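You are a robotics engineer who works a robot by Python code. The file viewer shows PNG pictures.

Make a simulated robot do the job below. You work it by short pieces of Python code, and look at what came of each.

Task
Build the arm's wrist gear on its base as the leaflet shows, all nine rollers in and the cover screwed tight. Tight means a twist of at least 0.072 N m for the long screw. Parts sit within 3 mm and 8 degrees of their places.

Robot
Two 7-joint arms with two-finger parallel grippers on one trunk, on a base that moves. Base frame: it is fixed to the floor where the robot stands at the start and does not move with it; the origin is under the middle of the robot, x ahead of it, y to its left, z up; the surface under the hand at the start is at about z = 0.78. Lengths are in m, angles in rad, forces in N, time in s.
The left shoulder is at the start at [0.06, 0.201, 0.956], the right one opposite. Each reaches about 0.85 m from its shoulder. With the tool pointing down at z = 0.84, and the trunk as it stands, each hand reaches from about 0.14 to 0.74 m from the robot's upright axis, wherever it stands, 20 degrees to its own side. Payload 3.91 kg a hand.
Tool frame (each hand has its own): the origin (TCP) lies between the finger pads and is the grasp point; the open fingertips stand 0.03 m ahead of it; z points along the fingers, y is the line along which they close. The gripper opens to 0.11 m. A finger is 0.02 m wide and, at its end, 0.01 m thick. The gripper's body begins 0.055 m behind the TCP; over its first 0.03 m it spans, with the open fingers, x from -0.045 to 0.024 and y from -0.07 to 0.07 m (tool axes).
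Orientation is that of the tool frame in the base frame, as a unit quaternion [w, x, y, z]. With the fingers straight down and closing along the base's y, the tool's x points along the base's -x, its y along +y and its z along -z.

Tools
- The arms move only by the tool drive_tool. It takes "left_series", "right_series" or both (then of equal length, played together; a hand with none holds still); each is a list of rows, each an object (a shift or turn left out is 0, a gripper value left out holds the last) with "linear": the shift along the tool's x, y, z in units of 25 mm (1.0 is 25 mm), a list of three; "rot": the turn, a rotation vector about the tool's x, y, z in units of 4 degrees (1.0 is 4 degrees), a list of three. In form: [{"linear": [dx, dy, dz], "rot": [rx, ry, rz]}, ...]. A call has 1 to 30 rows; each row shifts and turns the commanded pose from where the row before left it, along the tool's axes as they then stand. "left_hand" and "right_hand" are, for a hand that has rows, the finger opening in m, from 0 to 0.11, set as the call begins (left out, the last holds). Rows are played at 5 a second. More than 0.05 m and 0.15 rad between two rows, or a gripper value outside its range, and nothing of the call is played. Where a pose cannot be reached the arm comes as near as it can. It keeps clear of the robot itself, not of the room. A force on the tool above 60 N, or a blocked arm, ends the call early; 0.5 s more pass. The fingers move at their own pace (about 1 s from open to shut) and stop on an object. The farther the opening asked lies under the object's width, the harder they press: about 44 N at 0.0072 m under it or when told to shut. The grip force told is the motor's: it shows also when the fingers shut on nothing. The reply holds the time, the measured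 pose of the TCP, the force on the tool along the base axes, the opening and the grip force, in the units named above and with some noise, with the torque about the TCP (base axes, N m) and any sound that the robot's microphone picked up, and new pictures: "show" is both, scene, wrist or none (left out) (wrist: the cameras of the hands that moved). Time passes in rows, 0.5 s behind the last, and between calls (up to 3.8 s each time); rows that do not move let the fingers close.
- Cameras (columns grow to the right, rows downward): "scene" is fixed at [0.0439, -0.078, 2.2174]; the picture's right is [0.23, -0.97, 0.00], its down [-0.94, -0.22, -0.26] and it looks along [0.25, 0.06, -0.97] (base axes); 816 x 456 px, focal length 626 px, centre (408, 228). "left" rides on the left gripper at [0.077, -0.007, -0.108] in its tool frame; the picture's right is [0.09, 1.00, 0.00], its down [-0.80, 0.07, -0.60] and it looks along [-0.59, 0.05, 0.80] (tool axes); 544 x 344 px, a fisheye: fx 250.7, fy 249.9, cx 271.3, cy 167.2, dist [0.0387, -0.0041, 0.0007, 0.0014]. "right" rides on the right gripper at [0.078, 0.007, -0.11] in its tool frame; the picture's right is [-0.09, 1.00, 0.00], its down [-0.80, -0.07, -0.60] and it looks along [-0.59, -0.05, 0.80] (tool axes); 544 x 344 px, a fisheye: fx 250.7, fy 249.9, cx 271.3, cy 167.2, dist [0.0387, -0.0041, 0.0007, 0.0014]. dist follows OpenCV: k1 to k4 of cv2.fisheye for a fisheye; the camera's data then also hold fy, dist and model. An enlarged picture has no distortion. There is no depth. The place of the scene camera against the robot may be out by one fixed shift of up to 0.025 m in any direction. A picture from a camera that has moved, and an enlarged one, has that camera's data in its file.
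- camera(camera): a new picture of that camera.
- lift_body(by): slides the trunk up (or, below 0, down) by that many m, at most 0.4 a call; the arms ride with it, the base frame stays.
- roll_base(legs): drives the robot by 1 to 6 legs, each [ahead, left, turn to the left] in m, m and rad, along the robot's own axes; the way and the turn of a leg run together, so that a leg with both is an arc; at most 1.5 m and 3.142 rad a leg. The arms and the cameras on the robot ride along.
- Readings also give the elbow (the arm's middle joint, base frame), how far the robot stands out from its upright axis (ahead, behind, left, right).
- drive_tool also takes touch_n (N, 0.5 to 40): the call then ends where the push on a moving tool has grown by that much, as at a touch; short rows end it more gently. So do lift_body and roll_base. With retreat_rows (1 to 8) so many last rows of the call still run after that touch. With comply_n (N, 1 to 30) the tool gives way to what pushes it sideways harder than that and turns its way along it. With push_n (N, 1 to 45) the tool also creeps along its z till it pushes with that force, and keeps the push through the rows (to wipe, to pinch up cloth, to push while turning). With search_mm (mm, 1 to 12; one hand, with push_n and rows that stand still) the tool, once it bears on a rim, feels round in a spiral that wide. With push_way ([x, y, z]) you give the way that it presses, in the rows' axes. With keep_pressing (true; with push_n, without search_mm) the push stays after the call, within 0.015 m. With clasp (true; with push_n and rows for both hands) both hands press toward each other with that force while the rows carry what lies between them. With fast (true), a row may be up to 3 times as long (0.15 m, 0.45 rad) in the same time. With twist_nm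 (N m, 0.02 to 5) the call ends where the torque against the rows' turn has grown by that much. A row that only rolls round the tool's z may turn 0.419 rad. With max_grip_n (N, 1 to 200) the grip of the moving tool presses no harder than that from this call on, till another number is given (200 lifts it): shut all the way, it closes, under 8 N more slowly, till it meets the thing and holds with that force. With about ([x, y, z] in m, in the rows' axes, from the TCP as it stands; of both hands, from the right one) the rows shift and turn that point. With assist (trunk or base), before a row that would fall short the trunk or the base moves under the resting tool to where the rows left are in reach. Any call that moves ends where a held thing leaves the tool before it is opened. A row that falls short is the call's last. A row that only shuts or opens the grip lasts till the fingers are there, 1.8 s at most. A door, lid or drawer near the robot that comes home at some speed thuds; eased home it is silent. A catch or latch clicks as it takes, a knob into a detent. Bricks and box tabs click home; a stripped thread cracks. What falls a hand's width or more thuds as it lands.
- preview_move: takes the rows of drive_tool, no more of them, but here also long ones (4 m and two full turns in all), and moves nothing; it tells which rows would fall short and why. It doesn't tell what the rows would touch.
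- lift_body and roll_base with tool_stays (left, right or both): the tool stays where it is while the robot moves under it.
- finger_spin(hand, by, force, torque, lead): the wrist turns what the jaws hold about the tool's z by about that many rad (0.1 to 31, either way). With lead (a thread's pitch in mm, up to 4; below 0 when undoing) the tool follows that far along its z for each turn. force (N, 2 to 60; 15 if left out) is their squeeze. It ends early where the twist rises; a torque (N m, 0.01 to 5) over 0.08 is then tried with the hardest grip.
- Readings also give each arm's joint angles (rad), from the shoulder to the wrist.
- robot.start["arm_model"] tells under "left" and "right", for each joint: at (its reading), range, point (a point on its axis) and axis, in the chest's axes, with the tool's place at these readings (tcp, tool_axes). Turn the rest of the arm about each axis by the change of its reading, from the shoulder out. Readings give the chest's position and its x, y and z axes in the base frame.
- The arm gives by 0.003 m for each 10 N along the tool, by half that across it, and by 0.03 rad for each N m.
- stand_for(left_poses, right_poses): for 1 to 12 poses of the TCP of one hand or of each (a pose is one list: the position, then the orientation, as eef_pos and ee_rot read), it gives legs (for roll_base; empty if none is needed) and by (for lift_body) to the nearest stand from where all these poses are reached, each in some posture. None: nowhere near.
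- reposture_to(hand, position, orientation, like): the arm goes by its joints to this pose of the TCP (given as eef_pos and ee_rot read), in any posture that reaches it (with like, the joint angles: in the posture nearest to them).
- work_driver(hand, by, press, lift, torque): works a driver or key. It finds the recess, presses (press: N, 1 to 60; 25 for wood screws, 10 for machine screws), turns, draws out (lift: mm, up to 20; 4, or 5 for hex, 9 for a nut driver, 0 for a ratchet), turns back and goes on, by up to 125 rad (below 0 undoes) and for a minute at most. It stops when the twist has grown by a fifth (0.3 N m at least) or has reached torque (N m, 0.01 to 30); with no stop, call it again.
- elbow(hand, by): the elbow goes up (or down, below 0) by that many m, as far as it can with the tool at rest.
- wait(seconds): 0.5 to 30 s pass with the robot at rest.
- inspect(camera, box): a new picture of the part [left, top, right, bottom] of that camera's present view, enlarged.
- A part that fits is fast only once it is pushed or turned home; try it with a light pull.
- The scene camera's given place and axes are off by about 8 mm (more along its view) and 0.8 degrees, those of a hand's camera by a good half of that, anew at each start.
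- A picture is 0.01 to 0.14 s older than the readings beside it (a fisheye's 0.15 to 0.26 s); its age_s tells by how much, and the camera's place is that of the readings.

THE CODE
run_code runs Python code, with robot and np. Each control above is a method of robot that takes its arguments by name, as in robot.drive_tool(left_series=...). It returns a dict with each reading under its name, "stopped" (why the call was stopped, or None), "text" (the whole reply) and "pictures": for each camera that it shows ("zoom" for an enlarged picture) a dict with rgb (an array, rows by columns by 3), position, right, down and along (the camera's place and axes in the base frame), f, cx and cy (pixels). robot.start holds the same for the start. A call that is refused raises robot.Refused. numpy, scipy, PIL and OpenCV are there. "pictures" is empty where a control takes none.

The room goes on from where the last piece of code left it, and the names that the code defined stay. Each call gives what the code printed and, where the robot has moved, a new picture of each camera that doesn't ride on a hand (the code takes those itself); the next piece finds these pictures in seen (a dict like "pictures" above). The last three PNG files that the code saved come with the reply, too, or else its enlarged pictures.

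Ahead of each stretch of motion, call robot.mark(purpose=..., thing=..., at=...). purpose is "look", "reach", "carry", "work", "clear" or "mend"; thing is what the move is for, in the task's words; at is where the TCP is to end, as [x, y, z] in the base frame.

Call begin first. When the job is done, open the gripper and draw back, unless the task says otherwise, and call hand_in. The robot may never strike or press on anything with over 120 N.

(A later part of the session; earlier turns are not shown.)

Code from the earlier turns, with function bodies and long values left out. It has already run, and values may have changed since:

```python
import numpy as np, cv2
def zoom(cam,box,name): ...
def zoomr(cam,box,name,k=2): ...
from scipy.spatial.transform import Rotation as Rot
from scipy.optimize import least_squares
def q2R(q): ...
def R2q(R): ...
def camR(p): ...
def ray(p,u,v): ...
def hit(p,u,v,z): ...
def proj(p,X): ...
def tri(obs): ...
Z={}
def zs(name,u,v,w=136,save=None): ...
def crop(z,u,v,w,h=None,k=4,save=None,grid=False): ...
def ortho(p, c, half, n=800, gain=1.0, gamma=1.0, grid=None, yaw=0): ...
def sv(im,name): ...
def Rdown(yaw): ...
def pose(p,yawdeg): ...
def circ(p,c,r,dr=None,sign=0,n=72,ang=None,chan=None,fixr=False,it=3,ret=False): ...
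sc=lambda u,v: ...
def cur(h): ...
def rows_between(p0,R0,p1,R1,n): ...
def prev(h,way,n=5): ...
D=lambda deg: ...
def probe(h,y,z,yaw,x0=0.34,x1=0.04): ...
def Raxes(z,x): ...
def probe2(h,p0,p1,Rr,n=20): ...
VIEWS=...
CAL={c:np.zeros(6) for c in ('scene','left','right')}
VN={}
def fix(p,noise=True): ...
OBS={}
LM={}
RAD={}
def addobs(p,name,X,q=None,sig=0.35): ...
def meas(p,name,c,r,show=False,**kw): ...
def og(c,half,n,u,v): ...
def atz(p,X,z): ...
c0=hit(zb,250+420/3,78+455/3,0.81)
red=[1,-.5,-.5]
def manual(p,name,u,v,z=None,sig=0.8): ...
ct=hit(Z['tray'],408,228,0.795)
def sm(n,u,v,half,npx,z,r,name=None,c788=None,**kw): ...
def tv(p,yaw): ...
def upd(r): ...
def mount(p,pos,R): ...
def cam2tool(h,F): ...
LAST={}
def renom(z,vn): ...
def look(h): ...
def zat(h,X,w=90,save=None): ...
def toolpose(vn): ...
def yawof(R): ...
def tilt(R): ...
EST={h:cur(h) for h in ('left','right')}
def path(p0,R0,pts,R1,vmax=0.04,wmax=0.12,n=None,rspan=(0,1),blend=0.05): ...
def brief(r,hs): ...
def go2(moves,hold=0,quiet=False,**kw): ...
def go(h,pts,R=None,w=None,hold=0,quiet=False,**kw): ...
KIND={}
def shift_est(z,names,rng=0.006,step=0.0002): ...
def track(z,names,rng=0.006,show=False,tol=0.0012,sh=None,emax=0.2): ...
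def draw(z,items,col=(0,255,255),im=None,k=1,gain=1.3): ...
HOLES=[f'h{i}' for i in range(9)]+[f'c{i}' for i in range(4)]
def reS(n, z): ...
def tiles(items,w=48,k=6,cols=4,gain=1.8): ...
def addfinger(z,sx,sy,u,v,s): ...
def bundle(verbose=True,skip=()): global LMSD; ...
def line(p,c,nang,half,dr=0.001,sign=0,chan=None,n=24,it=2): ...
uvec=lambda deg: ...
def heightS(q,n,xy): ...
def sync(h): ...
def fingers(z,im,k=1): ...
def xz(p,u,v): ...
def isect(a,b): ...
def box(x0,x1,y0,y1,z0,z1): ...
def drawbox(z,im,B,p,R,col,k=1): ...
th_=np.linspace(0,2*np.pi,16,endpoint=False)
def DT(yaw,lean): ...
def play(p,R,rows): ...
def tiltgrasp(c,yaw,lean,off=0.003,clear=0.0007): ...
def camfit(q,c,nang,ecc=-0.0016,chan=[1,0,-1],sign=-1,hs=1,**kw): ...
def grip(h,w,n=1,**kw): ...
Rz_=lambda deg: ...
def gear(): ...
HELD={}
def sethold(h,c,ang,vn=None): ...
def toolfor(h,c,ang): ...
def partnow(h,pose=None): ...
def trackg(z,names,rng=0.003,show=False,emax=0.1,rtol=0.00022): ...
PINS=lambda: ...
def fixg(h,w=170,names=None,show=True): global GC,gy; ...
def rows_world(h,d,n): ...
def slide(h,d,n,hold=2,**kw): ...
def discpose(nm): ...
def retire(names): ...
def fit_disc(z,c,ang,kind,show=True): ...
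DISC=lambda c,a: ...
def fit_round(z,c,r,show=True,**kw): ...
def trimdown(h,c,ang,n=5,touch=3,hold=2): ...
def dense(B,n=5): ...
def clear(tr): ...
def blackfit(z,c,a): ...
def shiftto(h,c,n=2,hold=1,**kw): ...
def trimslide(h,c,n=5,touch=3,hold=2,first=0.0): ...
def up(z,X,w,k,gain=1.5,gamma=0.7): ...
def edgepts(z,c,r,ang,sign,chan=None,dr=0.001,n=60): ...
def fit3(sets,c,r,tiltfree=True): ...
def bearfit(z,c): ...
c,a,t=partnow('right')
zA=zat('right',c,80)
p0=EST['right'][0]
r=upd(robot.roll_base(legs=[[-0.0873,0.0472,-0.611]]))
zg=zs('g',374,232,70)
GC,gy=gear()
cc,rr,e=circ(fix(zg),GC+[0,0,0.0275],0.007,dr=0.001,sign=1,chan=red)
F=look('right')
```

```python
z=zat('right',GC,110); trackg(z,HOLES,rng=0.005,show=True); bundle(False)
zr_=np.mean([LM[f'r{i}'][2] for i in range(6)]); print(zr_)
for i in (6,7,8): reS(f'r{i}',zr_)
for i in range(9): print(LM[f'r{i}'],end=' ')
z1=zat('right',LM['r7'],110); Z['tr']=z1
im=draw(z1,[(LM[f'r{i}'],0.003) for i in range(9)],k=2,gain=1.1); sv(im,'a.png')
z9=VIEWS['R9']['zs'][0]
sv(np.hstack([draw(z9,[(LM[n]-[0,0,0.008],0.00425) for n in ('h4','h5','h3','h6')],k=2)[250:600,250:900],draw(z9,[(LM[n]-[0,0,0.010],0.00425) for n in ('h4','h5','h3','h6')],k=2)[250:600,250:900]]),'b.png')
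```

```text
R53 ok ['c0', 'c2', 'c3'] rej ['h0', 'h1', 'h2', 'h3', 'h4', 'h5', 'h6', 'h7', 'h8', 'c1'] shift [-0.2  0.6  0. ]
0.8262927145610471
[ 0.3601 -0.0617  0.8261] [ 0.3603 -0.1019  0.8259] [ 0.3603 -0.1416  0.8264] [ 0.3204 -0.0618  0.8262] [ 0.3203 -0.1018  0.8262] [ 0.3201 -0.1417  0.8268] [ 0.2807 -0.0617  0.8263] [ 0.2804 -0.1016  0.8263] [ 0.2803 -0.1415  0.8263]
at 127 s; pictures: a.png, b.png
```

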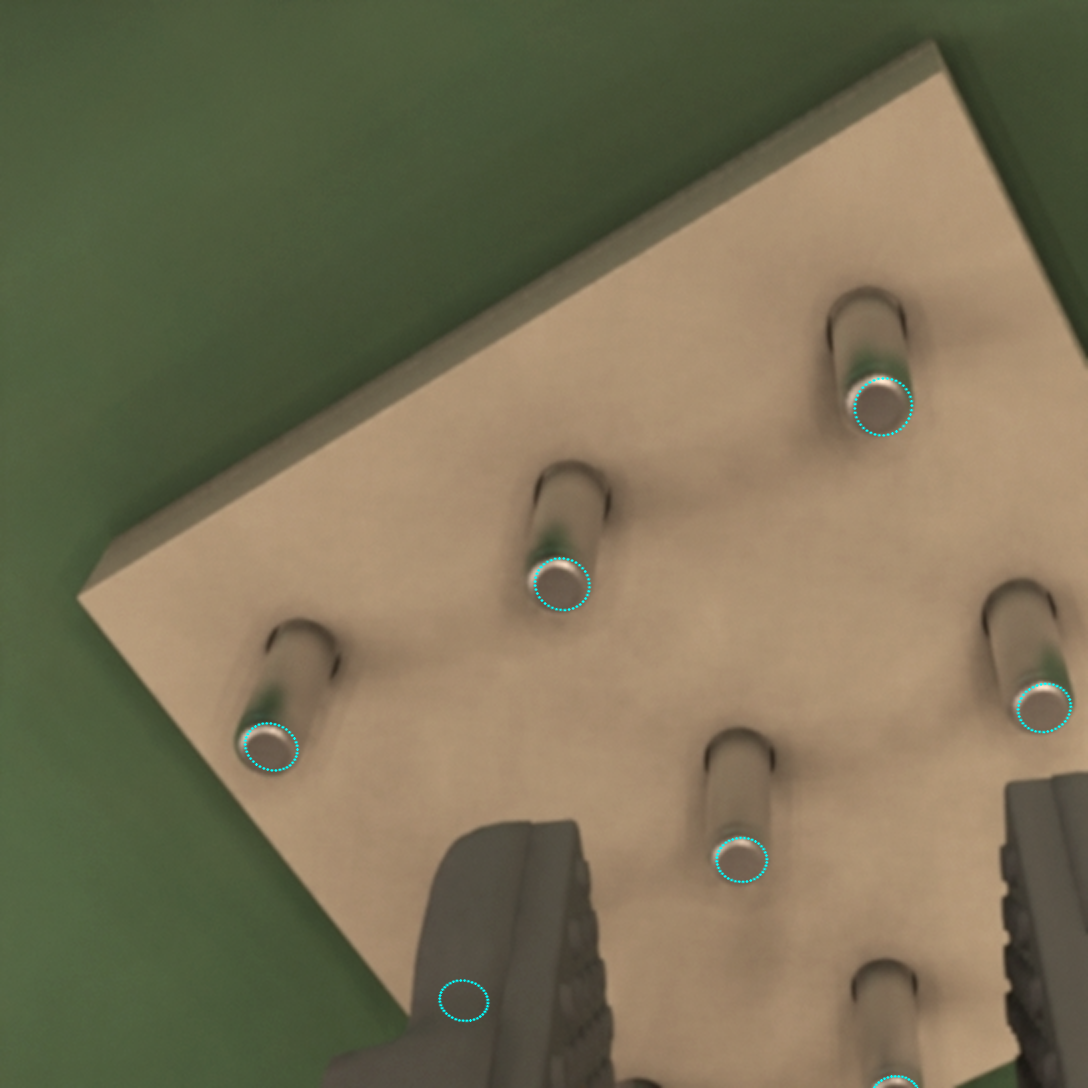

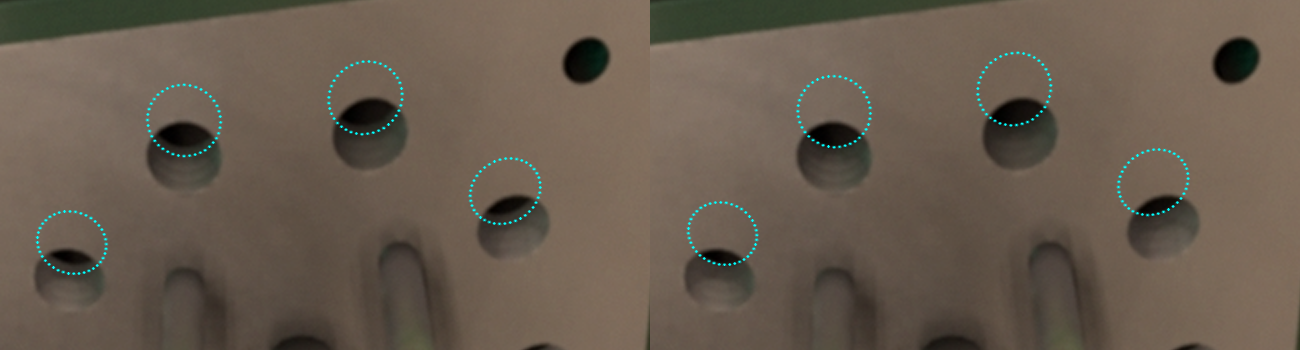

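```python
ZR=0.8263
for i in range(9): RAD[f'r{i}']=0.0027; KIND[f'r{i}']=dict(sign=1)
print('tray top',tri([(fix(z1),943/2,70/2),(fix(Z['tray']),*proj(Z['tray'],og(ct,.075,750,75,682))[0])]))
sync('right'); c=LM['r6']
robot.mark(purpose='reach',thing='roller',at=[float(c[0]),float(c[1]),ZR-0.0065+0.03])
r=go('right',[[c[0],c[1],ZR+0.03+0.008]],D(-20),w=0.018,n=6,hold=2)
F=look('right'); z=zat('right',GC,110); trackg(z,HOLES,rng=0.004,show=True)
z=zat('right',c,130); ok=track(z,[f'r{i}' for i in range(9)],0.003,show=True); im=draw(z,ok,k=2,gain=1.1); bundle(False)
p,R=toolpose(LAST['right']); print(p,R.T@(LM['r6']-p)*1e3); sv(fingers(z,im,2),'a.png')
```

```text
tray top (array([ 0.2604, -0.0422,  0.7998]), [np.float64(0.0001434190544475596), np.float64(0.0001434190544475097)])
right pos [ 0.2812 -0.0596  0.8642] yaw -20.04 tilt [0. 0.] F [-0.4, 1.0, -0.2] T [-0.03, -0.02, -0.01] w 0.0179 gf 0.1
t 129.1 stopped None trunk [-0.571, 0.019] {'left_mean force': [0.29, -0.09, -0.06], 'right_mean force': [0.0, 0.19, 0.4], "right joints allow a turn about the tool's z of": [3.316, -5.061]}
R54 ok ['h6', 'c0', 'c2', 'c3'] rej ['h0', 'h1', 'h2', 'h3', 'h4', 'h5', 'h7', 'h8', 'c1'] shift [0.6 0.6 0. ]
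R54 r3 [ 0.35 -0.36  0.  ] 1.43 0.149 REJ
R54 r4 [ 1.19 -0.88  0.  ] 1.6 0.186 REJ
R54 r6 [ 0.66 -0.14  0.  ] 2.78 0.096 
R54 r7 [ 0.97 -0.25  0.  ] 2.69 0.075 
[ 0.2809 -0.0601  0.8645] [-0.22   -1.6696 37.4394]
at 129 s; pictures: scene, a.png
```

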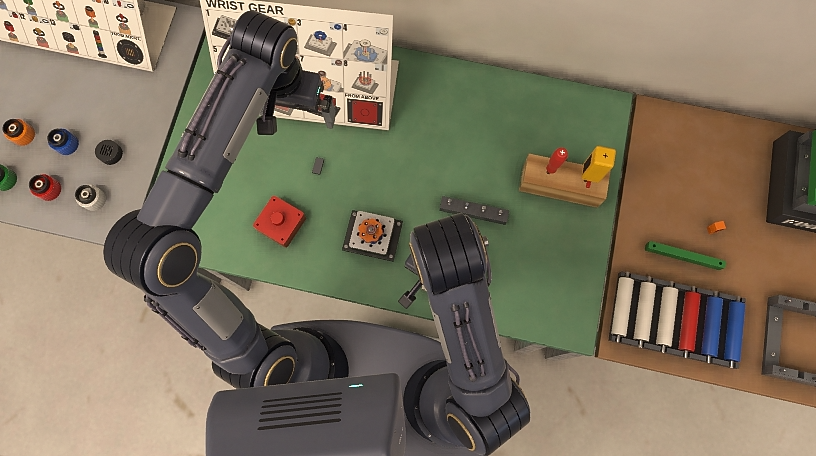

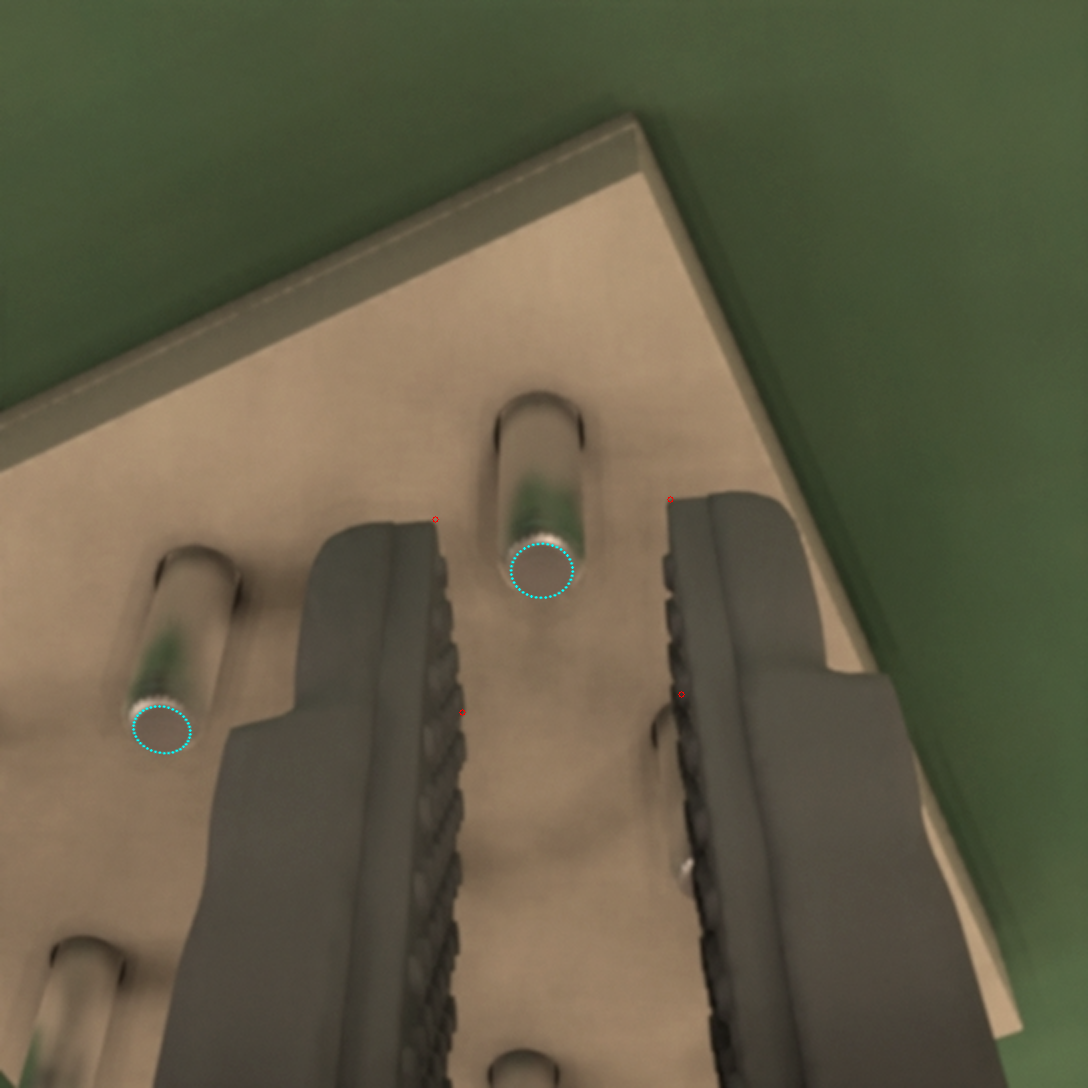

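```python
sync('right'); p,R=EST['right']; d=LM['r6']-(p+R@[0,0,0.0235]); d[:2]*=0.85
r=slide('right',d,3,0)
r=grip('right',0.0,1,max_grip_n=20)
F=look('right'); z=zat('right',GC,110); trackg(z,HOLES,rng=0.004,show=True)
zt_=zat('right',LM['r6'],130); ok=track(zt_,['r7','r8'],0.002,show=True); bundle(False)
p,R=toolpose(LAST['right']); zh=zat('right',LM['r6']-[0,0,0.012],70)
c,rr,e=circ(fix(zh),LM['r6'],0.0027,dr=0.001,sign=1); print(R.T@(c-p)*1e3,rr,e,R.T@(LM['r6']-p)*1e3)
sv(fingers(zh,draw(zh,[(c,rr)],k=1.5,gain=1.2),1.5),'a.png')
```

```text
right pos [ 0.2789 -0.0629  0.8496] yaw -20.04 tilt [-0.02 -0.11] F [-0.1, -0.3, -0.3] T [0.02, -0.01, 0.01] w 0.0179 gf 0.2
t 130.0 stopped None trunk [-0.571, 0.019] {"right joints allow a turn about the tool's z of": [3.316, -5.061]}
right pos [ 0.2792 -0.0628  0.8498] yaw -20.04 tilt [-0.11  0.02] F [0.6, 0.8, 1.7] T [0.01, 0.03, -0.01] w 0.0069 gf 38.2
t 131.5 stopped None trunk [-0.571, 0.019] {'left_mean force': [0.35, 0.26, 0.12], 'right_mean force': [-0.13, 0.33, 0.47], "right joints allow a turn about the tool's z of": [3.316, -5.061]}
R55 ok ['h6', 'c0', 'c2', 'c3'] rej ['h0', 'h1', 'h2', 'h3', 'h4', 'h5', 'h7', 'h8', 'c1'] shift [-1.8 -0.8  0. ]
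R55 r7 [-0.48 -0.06  0.  ] 2.84 0.11 
[ 0.3419 -0.1332 23.1248] 0.0029414436481135313 0.07920986983449979 [ 0.0867  0.4018 23.1251]
at 131 s; pictures: scene, a.png
```

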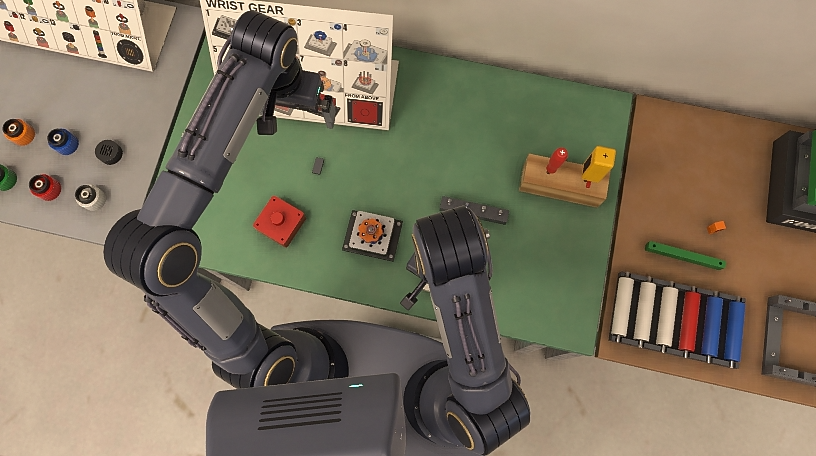

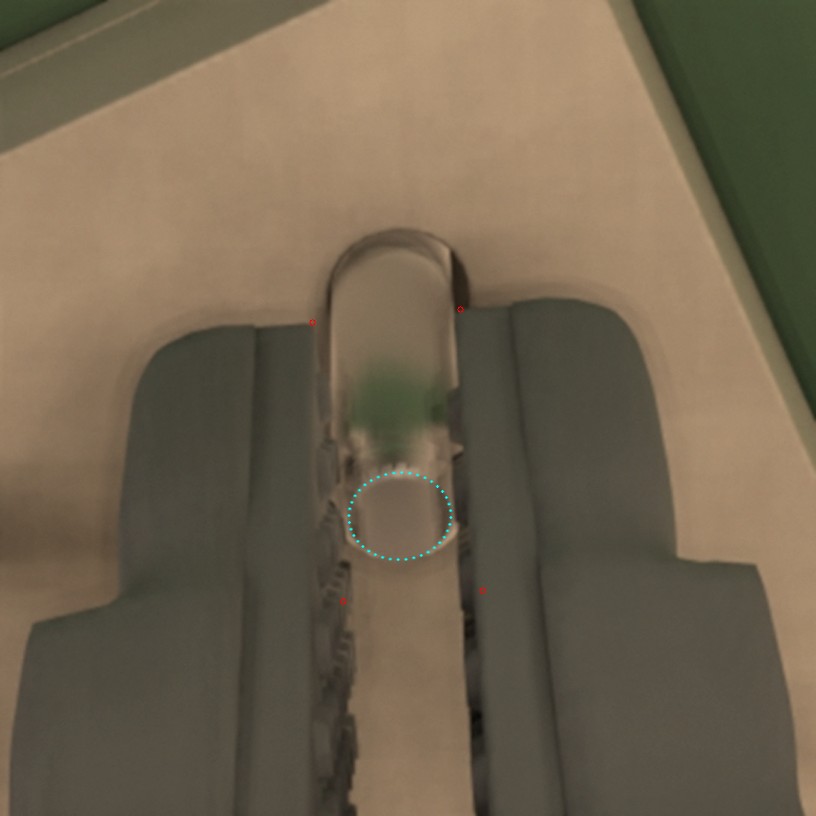

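```python
retire(['r6']); sync('right'); p0,R0_=EST['right']; GC,gy=gear()
HELD['right']=(np.array([0.0002,-0.0001,0.0231]),R0_.T)
H=LM['h4']; ph=H+[0,0,0.070]-R0_@HELD['right'][0]
robot.mark(purpose='carry',thing='roller',at=[float(x) for x in ph-[0,0,0.04]])
r=go('right',[p0+[0,0,0.085],ph+[0,0,0.022],ph],None,hold=2,blend=0.035)
z=fixg('right',200); c,a,t=partnow('right'); print('rel hole',(c-LM['h4'])*1e3)
zh=zat('right',c-[0,0,0.02],70)
im=draw(zh,[(c,0.0029),(c-[0,0,0.035],0.0038)],k=1.6,gain=1.4); draw(zh,[(c-[0,0,0.039],0.0038)],col=(255,0,255),im=im,k=1.6)
sv(np.hstack([draw(z,[(LM[n],RAD[n]) for n in HOLES],k=1.6),im]),'a.png')
```

```text
right pos [0.3687 0.1284 0.9085] yaw -20.28 tilt [-0.23  0.04] F [-0.3, 0.7, -0.3] T [0.0, 0.03, 0.02] w 0.0069 gf 38.6
t 134.3 stopped None trunk [-0.571, 0.019] {'left_mean force': [0.13, 0.03, 0.03], 'right_mean force': [0.16, -0.1, 0.03], "right joints allow a turn about the tool's z of": [2.443, -4.887]}
R56 ok ['h7', 'c2', 'c3'] rej ['h0', 'h1', 'h2', 'h3', 'h4', 'h5', 'h6', 'h8', 'c0', 'c1'] shift [-1.   0.8  0. ]
part [ 9.45 29.51 70.19] -0.07 [0.07 0.15]
rel hole [-1.1335  0.4056 70.2107]
at 134 s; pictures: scene, a.png
```

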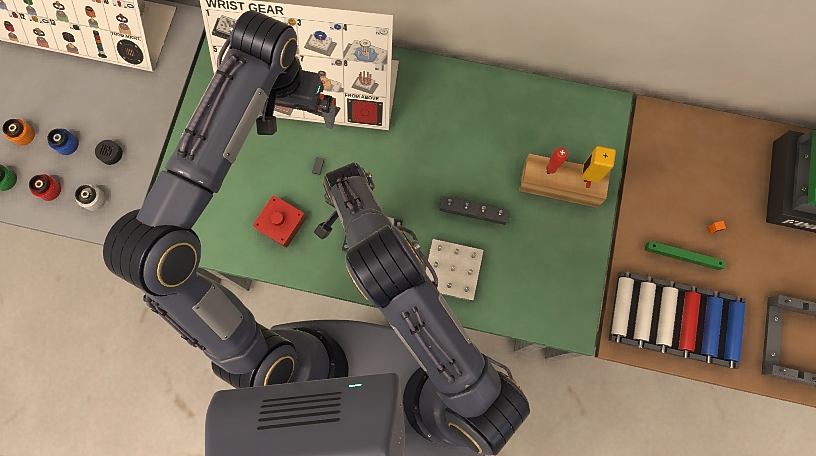

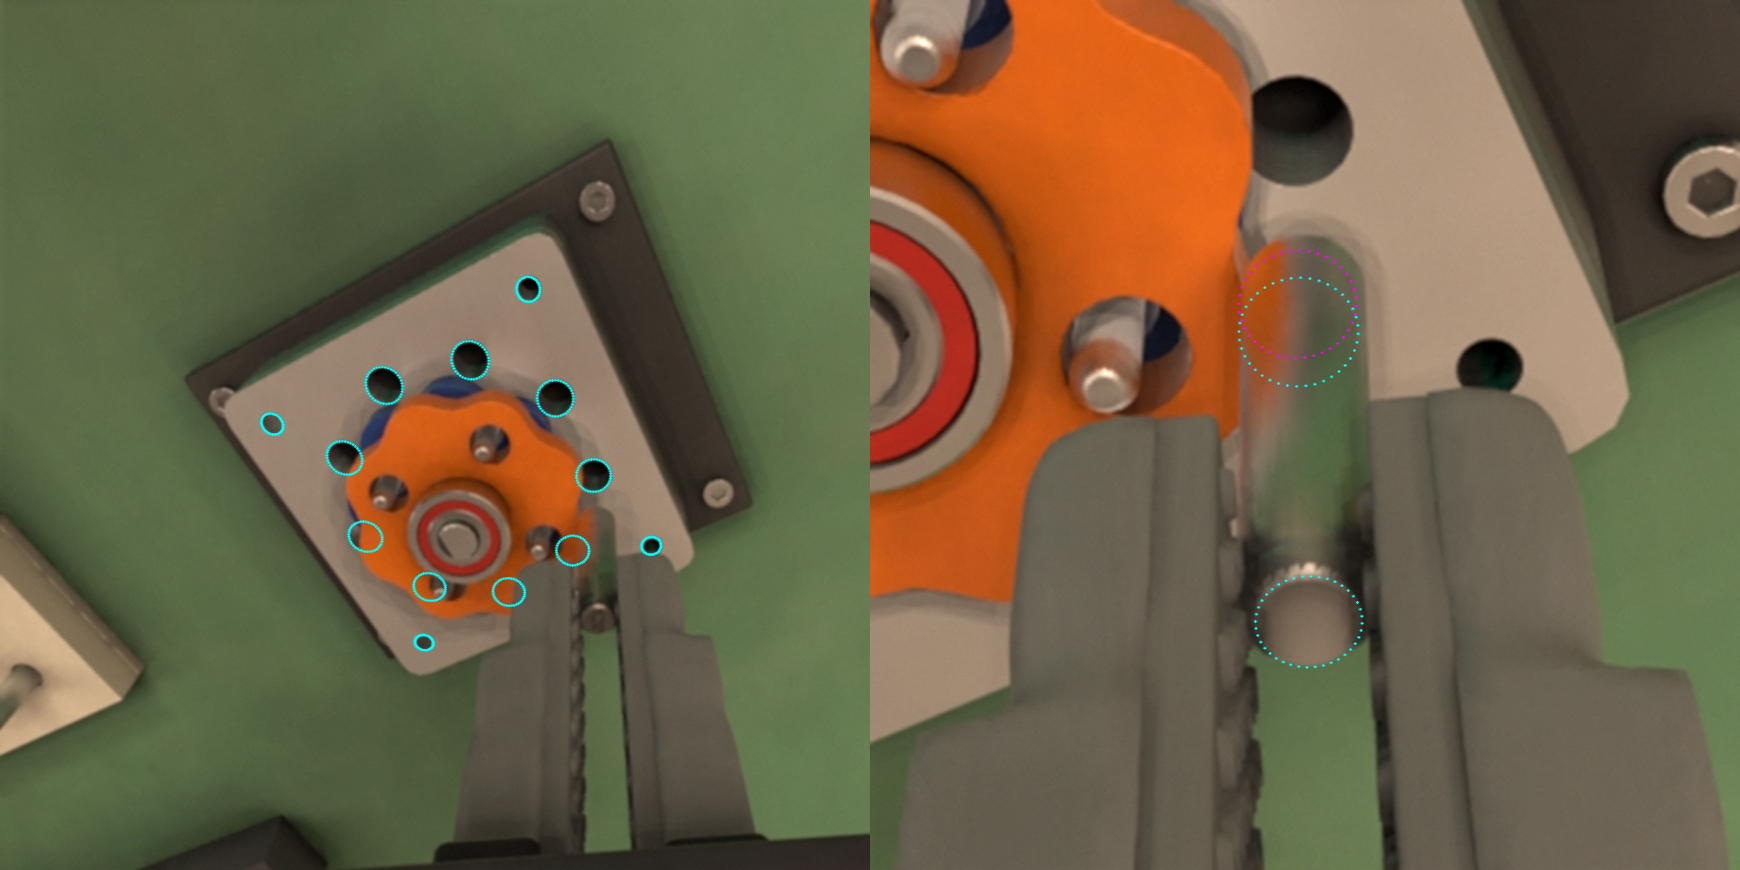

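```python
zb=Z['base']; zb['view']='S'
for i,(sx,sy) in enumerate(((1,-1),(1,1),(-1,1),(-1,-1))):
    u,v={0:(935,208),1:(81,214),2:(86,848),3:(939,842)}[i]; uu,vv=proj(zb,og(c0,.06,960,u,v))[0]
    X=hit(fix(zb),uu,vv,0.7895); KIND[f'b{i}']=dict(sign=-1); meas(zb,f'b{i}',X,0.004,sign=-1,dr=0.001,show=True)
BOLTS=[f'b{i}' for i in range(4)]
for vn in ('R9','R16','R25','R32','R41','R50','R56'):
    zz_=VIEWS[vn]['zs'][0]
    for n in BOLTS:
        ok=track(zz_,[n],0.002,tol=0.002,emax=0.08)
bundle(); print({n:((LM[n]-GC)*1e3).round(1) for n in BOLTS},[RAD[n] for n in BOLTS])
def visible(z,n,extra=()):
    """false if the stack, fingers or given upright cylinders hide the circle"""
    q=fix(z); o=q['position']; p,R=toolpose(z['view']); w=VIEWS[z['view']]['grip']; G=GC
    pts=LM[n]+RAD[n]*1.1*np.stack([np.cos(th_),np.sin(th_),0*th_],1); bad=np.zeros(16,bool)
    S=pts[:,None,:]+(o-pts)[:,None,:]*np.linspace(0.001,0.8,200)[None,:,None]; rel=S-G; rad=np.hypot(rel[...,0],rel[...,1])
    bad|=((rad<0.0265)&(rel[...,2]<0.02)&(rel[...,2]>0.001)).any(1)
    if n[0]=='b': bad|=((np.abs(rel[...,:2]).max(2)<0.0445)&(rel[...,2]<0)).any(1)
    T=(S-p)@R; bad|=((np.abs(T[...,0])<0.0105)&(np.abs(T[...,1])<w/2+0.011+0.008*(T[...,2]<0.014))&(T[...,2]<0.0305)&((np.abs(T[...,1])>w/2)|(w<0.012))).any(1)
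    bad|=((np.abs(T[...,0])<0.025)&(np.abs(T[...,1])<0.062)&(T[...,2]<-0.054)).any(1)
    for cxy,rr,z0,z1 in extra: bad|=((np.hypot(S[...,0]-cxy[0],S[...,1]-cxy[1])<rr)&(S[...,2]>z0)&(S[...,2]<z1)).any(1)
    return bad.sum()<=2
FILLED=[]
def fixg(h,show=True,extra=()):
    global GC,gy
    F=look(h); ex=[(LM[n],0.004,LM[n][2]-0.001,LM[n][2]+0.032) for n in FILLED]+list(extra)
    names=[n for n in HOLES+BOLTS if n not in FILLED and visible(F,n,ex)]
    z=zat(h,GC,220); s=shift_est(z,names,0.004); q=fix(z); got=[]
    todo=list(names); zooms=[]
    while todo:
        uv=proj(fix(F),np.array([LM[n]+s for n in todo])); near=np.abs(uv-uv[0]).max(1)<60; ctr=np.mean([LM[n]+s for n,k in zip(todo,near) if k],0)
        zz_=zat(h,ctr,100); qq=fix(zz_); rest=[]
        for k,n in enumerate(todo):
            uv=proj(qq,LM[n]+s+np.array([[1,0,0],[-1,0,0],[0,1,0],[0,-1,0]])*(RAD[n]+0.0015))
            if (uv<0).any() or (uv>544).any():
                if k: rest.append(n)
                continue
            c,rr,e=circ(qq,LM[n]+s,RAD[n],dr=0.001,**KIND[n])
            if abs(rr-RAD[n]+0.00005)<0.00025 and e<0.1 and np.linalg.norm(c-LM[n]-s)<0.001: addobs(zz_,n,c,qq,sig=0.4+8*max(e-0.04,0)); got.append(n)
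        todo=rest
    bundle(False); GC,gy=gear()
    if show: print(LAST[h],'fixed by',got,'of',len(names))
    if h in HELD:
        c,a,t=partnow(h); print('part',((c-GC)*1e3).round(2),round(a,2),t.round(2))
    return z
z=fixg('right'); c,a,t=partnow('right'); print('rel hole',(c-LM['h4'])*1e3)
```

```text
S b0 [0.4006 0.0442 0.7895] 4.02 0.06
S b1 [0.4005 0.1522 0.7895] 4.02 0.06
S b2 [0.3206 0.1523 0.7895] 3.98 0.052
S b3 [0.3205 0.0443 0.7895] 3.98 0.055
R9 b0 [2.93 0.18 0.  ] 3.95 0.244 REJ
R9 b3 [-1.4   0.71  0.  ] 3.95 0.218 REJ
R16 b0 [ 0.55 -1.49  0.  ] 3.67 0.276 REJ
R16 b1 [ 0.63 -0.08  0.  ] 4.14 0.093 REJ
R16 b3 [ 0.37 -0.99  0.  ] 4.41 0.159 REJ
R25 b0 [ 0.91 -0.51  0.  ] 4.11 0.131 REJ
R25 b1 [0.9  0.45 0.  ] 4.12 0.143 REJ
R32 b0 [ 0.64 -0.13  0.  ] 4.15 0.104 REJ
R32 b1 [0.56 0.17 0.  ] 4.32 0.168 REJ
R32 b3 [ 0.41 -0.24  0.  ] 4.12 0.082 REJ
R41 b0 [ 0.55 -0.07  0.  ] 4.12 0.093 REJ
R41 b1 [1.25 1.46 0.  ] 3.38 0.164 REJ
R41 b2 [0.1  0.48 0.  ] 4.03 0.1 REJ
R50 b0 [ 1.02 -0.48  0.  ] 4.17 0.159 REJ
R50 b1 [1.02 0.51 0.  ] 4.16 0.114 REJ
R56 b0 [ 0.45 -1.04  0.  ] 3.86 0.194 REJ
R56 b1 [0.72 0.06 0.  ] 4.22 0.105 REJ
R56 b3 [-0.37 -0.98  0.  ] 3.96 0.158 REJ
scene [-5.57  3.01 -4.04  8.79  6.61 -5.74] sd [2.07 2.09 1.51 1.45 1.57 0.53]
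left [  5.73   3.08 -11.15   6.13   3.1    2.87] sd [0.35 0.22 0.38 0.88 1.38 0.94]
right [ 9.02 -2.21 -6.95 -0.43 -0.57  9.22] sd [0.21 0.16 0.28 0.73 1.04 0.59]
finger [9.6942 0.8611] max res 0.21 cost 262/761 res mm median 0.048 [(('R1', 'wash_old'), 0.53), (('S', 'r0'), 0.42), (('R0', 'shaft'), 0.38), (('L1', 'blue2_old'), 0.37)]
{'b0': array([ 40.3, -53.9, -27. ]), 'b1': array([ 40.3,  54. , -27. ]), 'b2': array([-40. ,  53.9, -25.1]), 'b3': array([-39.9, -53.9, -25.4])} [np.float64(0.004015522136387311), np.float64(0.004021694287515695), np.float64(0.0039822530304734205), np.float64(0.0039837261015720805)]
R57 fixed by ['h4', 'h5', 'h6', 'h7', 'c2', 'c0', 'c3', 'b1', 'b2'] of 9
part [ 9.63 29.35 69.62] -0.03 [0.08 0.17]
rel hole [-0.9629  0.2153 69.6043]
at 134 s; pictures: 479_zoom.png, 480_zoom.png, 481_zoom.png
```

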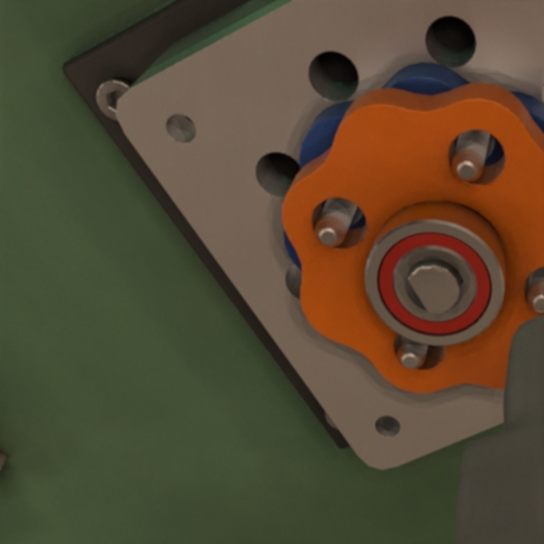

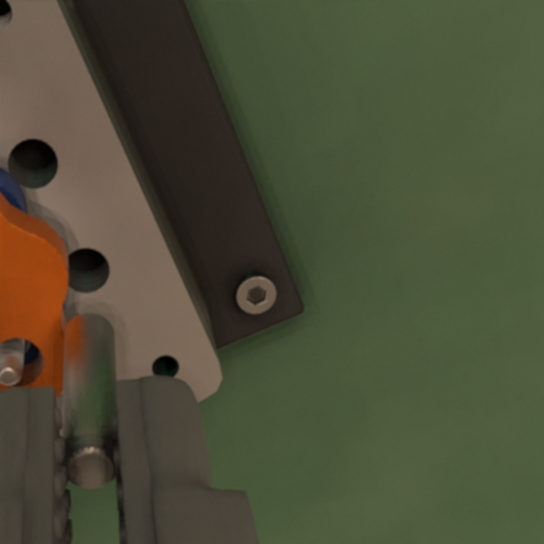

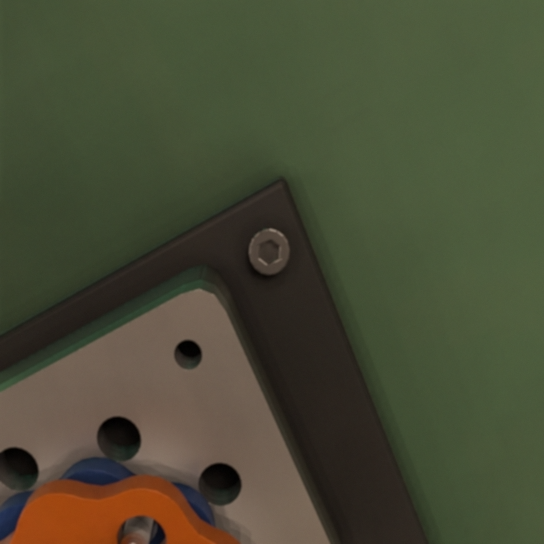

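```python
for n in ('b0','b1'):
    if n not in LMSD: reS(n,GC[2]-0.0252)
HELD['right']=(HELD['right'][0]+[0,0.00035,0],HELD['right'][1])
def out(n): v=(LM[n]-GC)*[1,1,0]; return v/np.linalg.norm(v)
r=trimslide('right',LM['h4']+out('h4')*0.00015+[0,0,0.0322],11,touch=3,first=0.002)
z=fixg('right'); c,a,t=partnow('right'); print('rel hole',(c-LM['h4'])*1e3)
zh=zat('right',c-[0,0,0.015],90); sv(draw(zh,[(LM['h4'],0.00425)],k=1.4,gain=1.4),'a.png')
```

```text
right pos [0.3716 0.1267 0.8702] yaw -20.04 tilt [-0.09  0.13] F [0.4, 1.7, 0.7] T [0.09, -0.03, 0.01] w 0.0069 gf 38.3
t 137.7 stopped None trunk [-0.571, 0.019] {'left_mean force': [-0.12, 0.08, 0.01], 'right_mean force': [0.26, 0.97, 0.24], "right joints allow a turn about the tool's z of": [2.443, -4.887]}
R58 fixed by ['h5', 'h6', 'c2', 'b2', 'h7', 'c3', 'c0', 'b1'] of 8
part [10.94 28.65 32.07] 0.0 [-0.03  0.06]
rel hole [ 0.3451 -0.4753 32.0517]
at 138 s; pictures: scene, a.png
```

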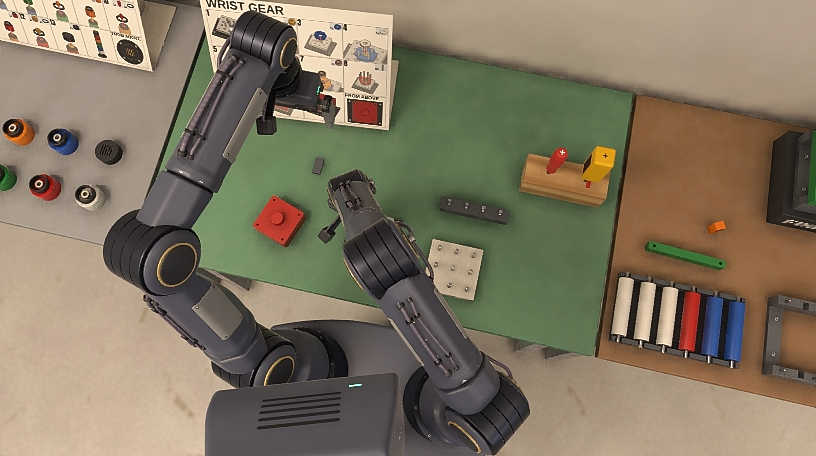

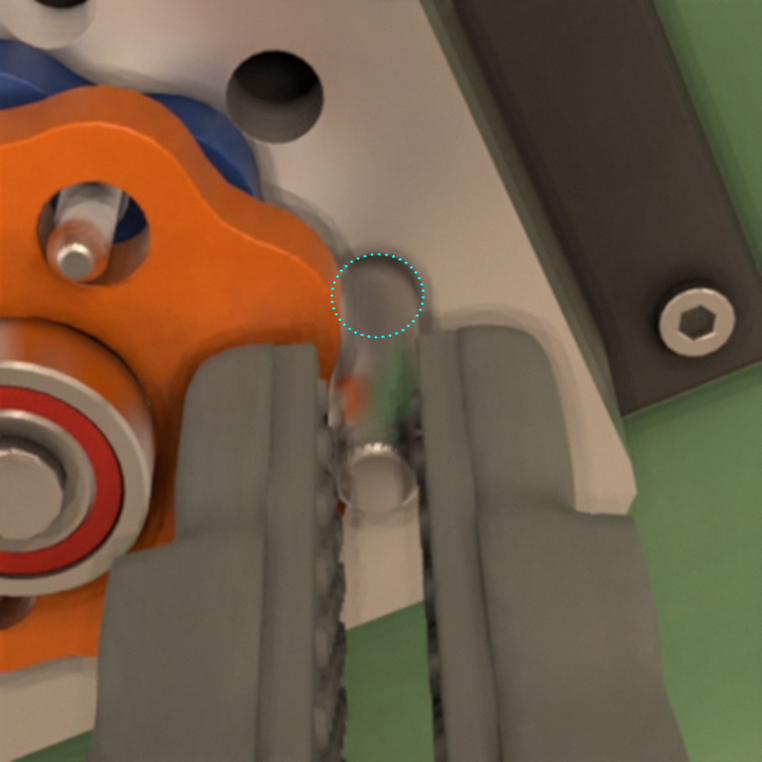

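```python
robot.mark(purpose='clear',thing='roller',at=[0.371,0.127,0.895])
sync('right'); r=grip('right',0.013,2); HELD.pop('right'); FILLED.append('h4')
z=fixg('right'); zh=zat('right',LM['h4']+[0,0,0.02],70)
def topz(z,n,z0=0.031):
    q=fix(z); c,rr,e=circ(q,LM[n]+[0,0,z0],0.0028,dr=0.001,sign=1); d=c-q['position']; t=((LM[n][:2]-q['position'][:2])@d[:2])/(d[:2]@d[:2]); X=q['position']+d*t
    return ((X-LM[n])*1e3).round(2),round(rr*1e3,2),round(e,3),c
tz=topz(zh,'h4'); print(tz); sv(draw(zh,[(tz[3],0.0028),(LM['h4'],0.00425)],k=1.4,gain=1.4),'a.png')
```

```text
right pos [0.3703 0.126  0.8724] yaw -20.04 tilt [-0.11  0.02] F [0.0, 0.8, -0.9] T [-0.01, -0.01, -0.01] w 0.0128 gf 0.0
t 138.7 stopped None trunk [-0.571, 0.019] {'left_mean force': [0.09, 0.25, 0.16], 'right_mean force': [0.2, 0.88, -0.24], "right joints allow a turn about the tool's z of": [2.443, -4.887]}
R59 fixed by ['h5', 'h6', 'c2', 'b2', 'h7', 'c3', 'c0', 'b1'] of 8
(array([-0.03, -0.08, 31.33]), np.float64(2.93), np.float64(0.088), array([0.371 , 0.1271, 0.8476]))
at 139 s; pictures: scene, a.png
```

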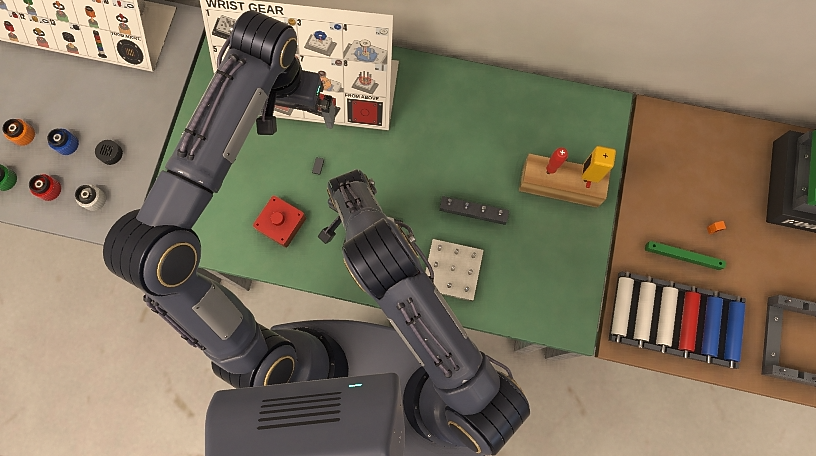

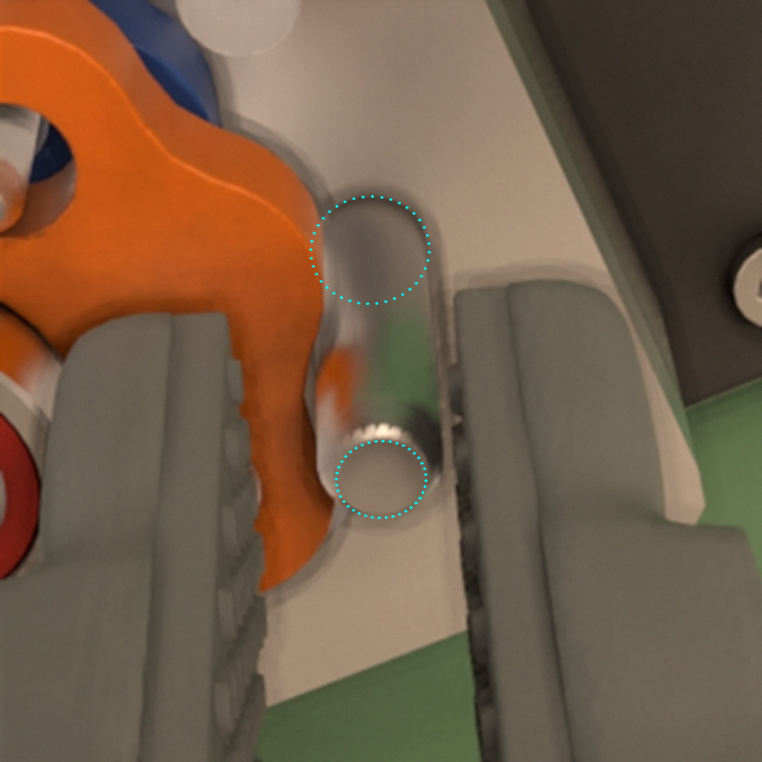

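```python
def pnp(vn):
    v=VIEWS[vn]; x=CAL[v['cam']]; Rt=v['R']; dR=Rt@Rot.from_rotvec(x[3:]).as_matrix()@Rt.T
    ob=[(k[1],o) for k,o in OBS.items() if k[0]==vn and k[1] in LM]
    if not ob: return
    d=np.array([dR@o[0] for n,o in ob]); P=np.array([o[1]+Rt@x[:3] for n,o in ob]); X=np.array([LM[n] for n,o in ob]); sg=np.array([np.hypot(o[2],0.00015) for n,o in ob])
    def f(w):
        W=Rot.from_rotvec(w[3:]); t=X-(v['p']+W.apply(P-v['p'])+w[:3]); e=(t/np.linalg.norm(t,axis=1)[:,None]-W.apply(d))/sg[:,None]
        m=np.linalg.norm(e,axis=1,keepdims=True)+1e-9; e=e*np.sqrt(4*np.log1p(m*m/4))/m
        return np.r_[e.ravel(),w[:3]/0.0006,w[3:]/0.0012]
    VN[vn]=least_squares(f,np.zeros(6),x_scale=1e-3).x
def fixg(h,show=True,extra=(),relook=True):
    F=look(h) if relook else VIEWS[LAST[h]]['F']; ex=[(LM[n],0.004,LM[n][2]-0.001,LM[n][2]+0.032) for n in FILLED]+list(extra)
    def infov(n): u,v=proj(fix(F),LM[n])[0]; return 15<u<529 and 8<v<336 and np.hypot(u-271,v-167)<265
    names=[n for n in HOLES+BOLTS if n not in FILLED and infov(n) and visible(F,n,ex)]
    if not names: return None
    z=zat(h,GC,200); s=shift_est(z,names,0.004); got=[]; todo=list(names)
    while todo:
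        uv=proj(fix(F),np.array([LM[n]+s for n in todo])); near=np.abs(uv-uv[0]).max(1)<60; ctr=np.mean([LM[n]+s for n,k in zip(todo,near) if k],0)
        zz_=zat(h,ctr,100); qq=fix(zz_); rest=[]
        for k,n in enumerate(todo):
            uv=proj(qq,LM[n]+s+np.array([[1,0,0],[-1,0,0],[0,1,0],[0,-1,0]])*(RAD[n]+0.0015))
            if (uv<0).any() or (uv>544).any():
                if k: rest.append(n)
                continue
            c,rr,e=circ(qq,LM[n]+s,RAD[n],dr=0.001,**KIND[n])
            if abs(rr-RAD[n]+0.00005)<0.00025 and e<0.1 and np.linalg.norm(c-LM[n]-s)<0.001: addobs(zz_,n,c,qq,sig=(0.4+8*max(e-0.04,0))*(3 if n[0]=='b' else 1)); got.append(n)
        todo=rest
    pnp(LAST[h]); VIEWS[LAST[h]]['got']=got
    if show: print(LAST[h],'fixed by',got,'of',len(names),'corr',(VN.get(LAST[h],np.zeros(6))[:3]*1e3).round(1))
    return z
bundle(False); GC,gy=gear(); ZR=0.8268
def roller_top(z,X,rng=0.003):
    q=fix(z); KIND['_']=dict(sign=1); LM['_']=np.array(X,float); RAD['_']=0.0028
    s=shift_est(z,['_'],rng); c,rr,e=circ(q,X+s,0.0028,dr=0.0007,sign=1); return c,rr,e
def short(r,h='right'):
    p,R=cur(h); print('  t',r['t'],'pos',p,'yaw %.1f'%yawof(R),'F',r.get(h+'_mean force',r[h+'_ft_force']),'w',r[h+'_grip_width'],'gf',r[h+'_gripper_force'],r['stopped'] or '')
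import io,contextlib
def Q(fn,*a,**k):
    with contextlib.redirect_stdout(io.StringIO()): r=fn(*a,**k)
    short(r,a[0] if a and a[0] in('left','right') else 'right'); return r
PICS=[]
def pick_roller(rn,psi):
    sync('right'); p0=EST['right'][0]; c=np.array([LM[rn][0],LM[rn][1],ZR]); ph=c+[0,0,0.03+0.009]
    robot.mark(purpose='reach',thing='roller',at=[float(c[0]),float(c[1]),ZR+0.0235])
    Q(go,'right',[p0+[0,0,0.03],ph+[0,0.004,0.035],ph],D(psi),rspan=(0.15,0.95),blend=0.025,hold=2,w=0.018)
    look('right'); fixg('right',relook=False,show=False); z=zat('right',c,80); cc,rr,e=roller_top(z,c)
    p,R=toolpose(LAST['right']); print(rn,'top in tool',(R.T@(cc-p)*1e3).round(2),'vs map',((cc-c)*1e3).round(2),round(rr*1e3,2),round(e,3))
    PICS.append(fingers(z,draw(z,[(cc,rr)],gain=1.2)))
    assert np.linalg.norm(cc-c)<0.0018 and abs(rr-0.0028)<0.0004 and e<0.16
    sync('right'); d=(cc+c)/2-(p+R@[0,0,0.0232]); d[:2]*=0.8
    Q(slide,'right',d,3,0)
    r=Q(grip,'right',0.0,1,max_grip_n=20); assert 0.0055<r['right_grip_width']<0.0085
    look('right'); fixg('right',relook=False,show=False); p,R=toolpose(LAST['right']); z=zat('right',c,80)
    t=R.T@(c-p); cc,rr,e=circ(fix(z),p+R@[t[0],0,t[2]],0.0029,dr=0.001,sign=1); t2=R.T@(cc-p); print('held',(t*1e3).round(2),(t2*1e3).round(2),round(rr*1e3,2),round(e,3))
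    HELD['right']=(np.array([(t[0]+t2[0])/2,0.0,t[2]]),R.T); retire([rn])
def carry_roller(hn):
    sync('right'); p0,R0_=EST['right']; ph=LM[hn]+[0,0,0.0415+0.027]-R0_@HELD['right'][0]
    robot.mark(purpose='carry',thing='roller',at=[float(x) for x in ph-[0,0,0.037]])
    Q(go,'right',[p0+[0,0,0.09],ph+[0,0,0.028],ph],None,hold=2,blend=0.03)
    fixg('right'); c,a,t=partnow('right'); print(hn,'rel hole',((c-LM[hn])*1e3).round(2))
    z=zat('right',c-[0,0,0.022],75); PICS.append(draw(z,[(c,0.0029),(c-[0,0,0.0405],0.00395),(LM[hn],0.00425)],gain=1.4))
    assert len(VIEWS[LAST['right']]['got'])>=3 and np.linalg.norm((c-LM[hn])[:2])<0.005
def insert_roller(hn,off=(0,0,0)):
    sync('right'); d=LM[hn]+out(hn)*0.0002+[0,0,0.0316]+np.array(off)-partnow('right')[0]; m=np.linalg.norm(d[:2]); d[:2]*=max(m-0.0004,0.5*m)/m
    r=Q(trimslide,'right',partnow('right')[0]+d,11,touch=3,first=0.002)
    fixg('right'); c,a,t=partnow('right'); print(hn,'rel hole',((c-LM[hn])*1e3).round(2))
    return (c-LM[hn])[2]
def release_roller(hn):
    sync('right'); p=EST['right'][0]; robot.mark(purpose='clear',thing='roller',at=[float(p[0]),float(p[1]),float(p[2]+0.025)])
    Q(grip,'right',0.013,2); HELD.pop('right'); FILLED.append(hn)
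    fixg('right',show=False); z=zat('right',LM[hn]+[0,0,0.02],75); tz=topz(z,hn); print(hn,'top',tz[:3]); PICS.append(draw(z,[(tz[3],0.0028),(LM[hn],0.00425)],gain=1.4))
def showpics(name='a.png',cols=3):
    T=list(PICS); PICS.clear()
    while len(T)%cols: T.append(T[0]*0)
    sv(np.vstack([np.hstack(T[i:i+cols]) for i in range(0,len(T),cols)]),name)
try:
    pick_roller('r3',-40); carry_roller('h8')
finally: showpics()
```

```text
t 141.4 pos [ 0.3214 -0.062   0.8652] yaw -39.8 F [0.37, -0.16, -0.12] w 0.0178 gf 0.2 
r3 top in tool [ 1.7  -0.25 38.2 ] vs map [-0.13  0.1   0.  ] 2.8 0.041
  t 142.4 pos [ 0.3199 -0.0619  0.8496] yaw -39.8 F [-0.2, -0.1, -0.4] w 0.0178 gf 0.1 
  t 143.3 pos [ 0.32   -0.0621  0.8494] yaw -39.8 F [0.17, -0.23, 0.31] w 0.0069 gf 20.6 
held [-0.72  0.27 22.89] [-0.31 -0.19 22.89] 2.96 0.048
  t 145.8 pos [0.3404 0.0752 0.9089] yaw -39.8 F [0.2, 0.18, -0.08] w 0.0069 gf 21.1 
R62 fixed by ['h5', 'h6', 'h7', 'h8', 'c1', 'c2', 'b1', 'b2', 'c3'] of 9 corr [ 1.   0.4 -0.1]
h8 rel hole [ 0.88  0.94 69.59]
at 146 s; pictures: scene, a.png
```

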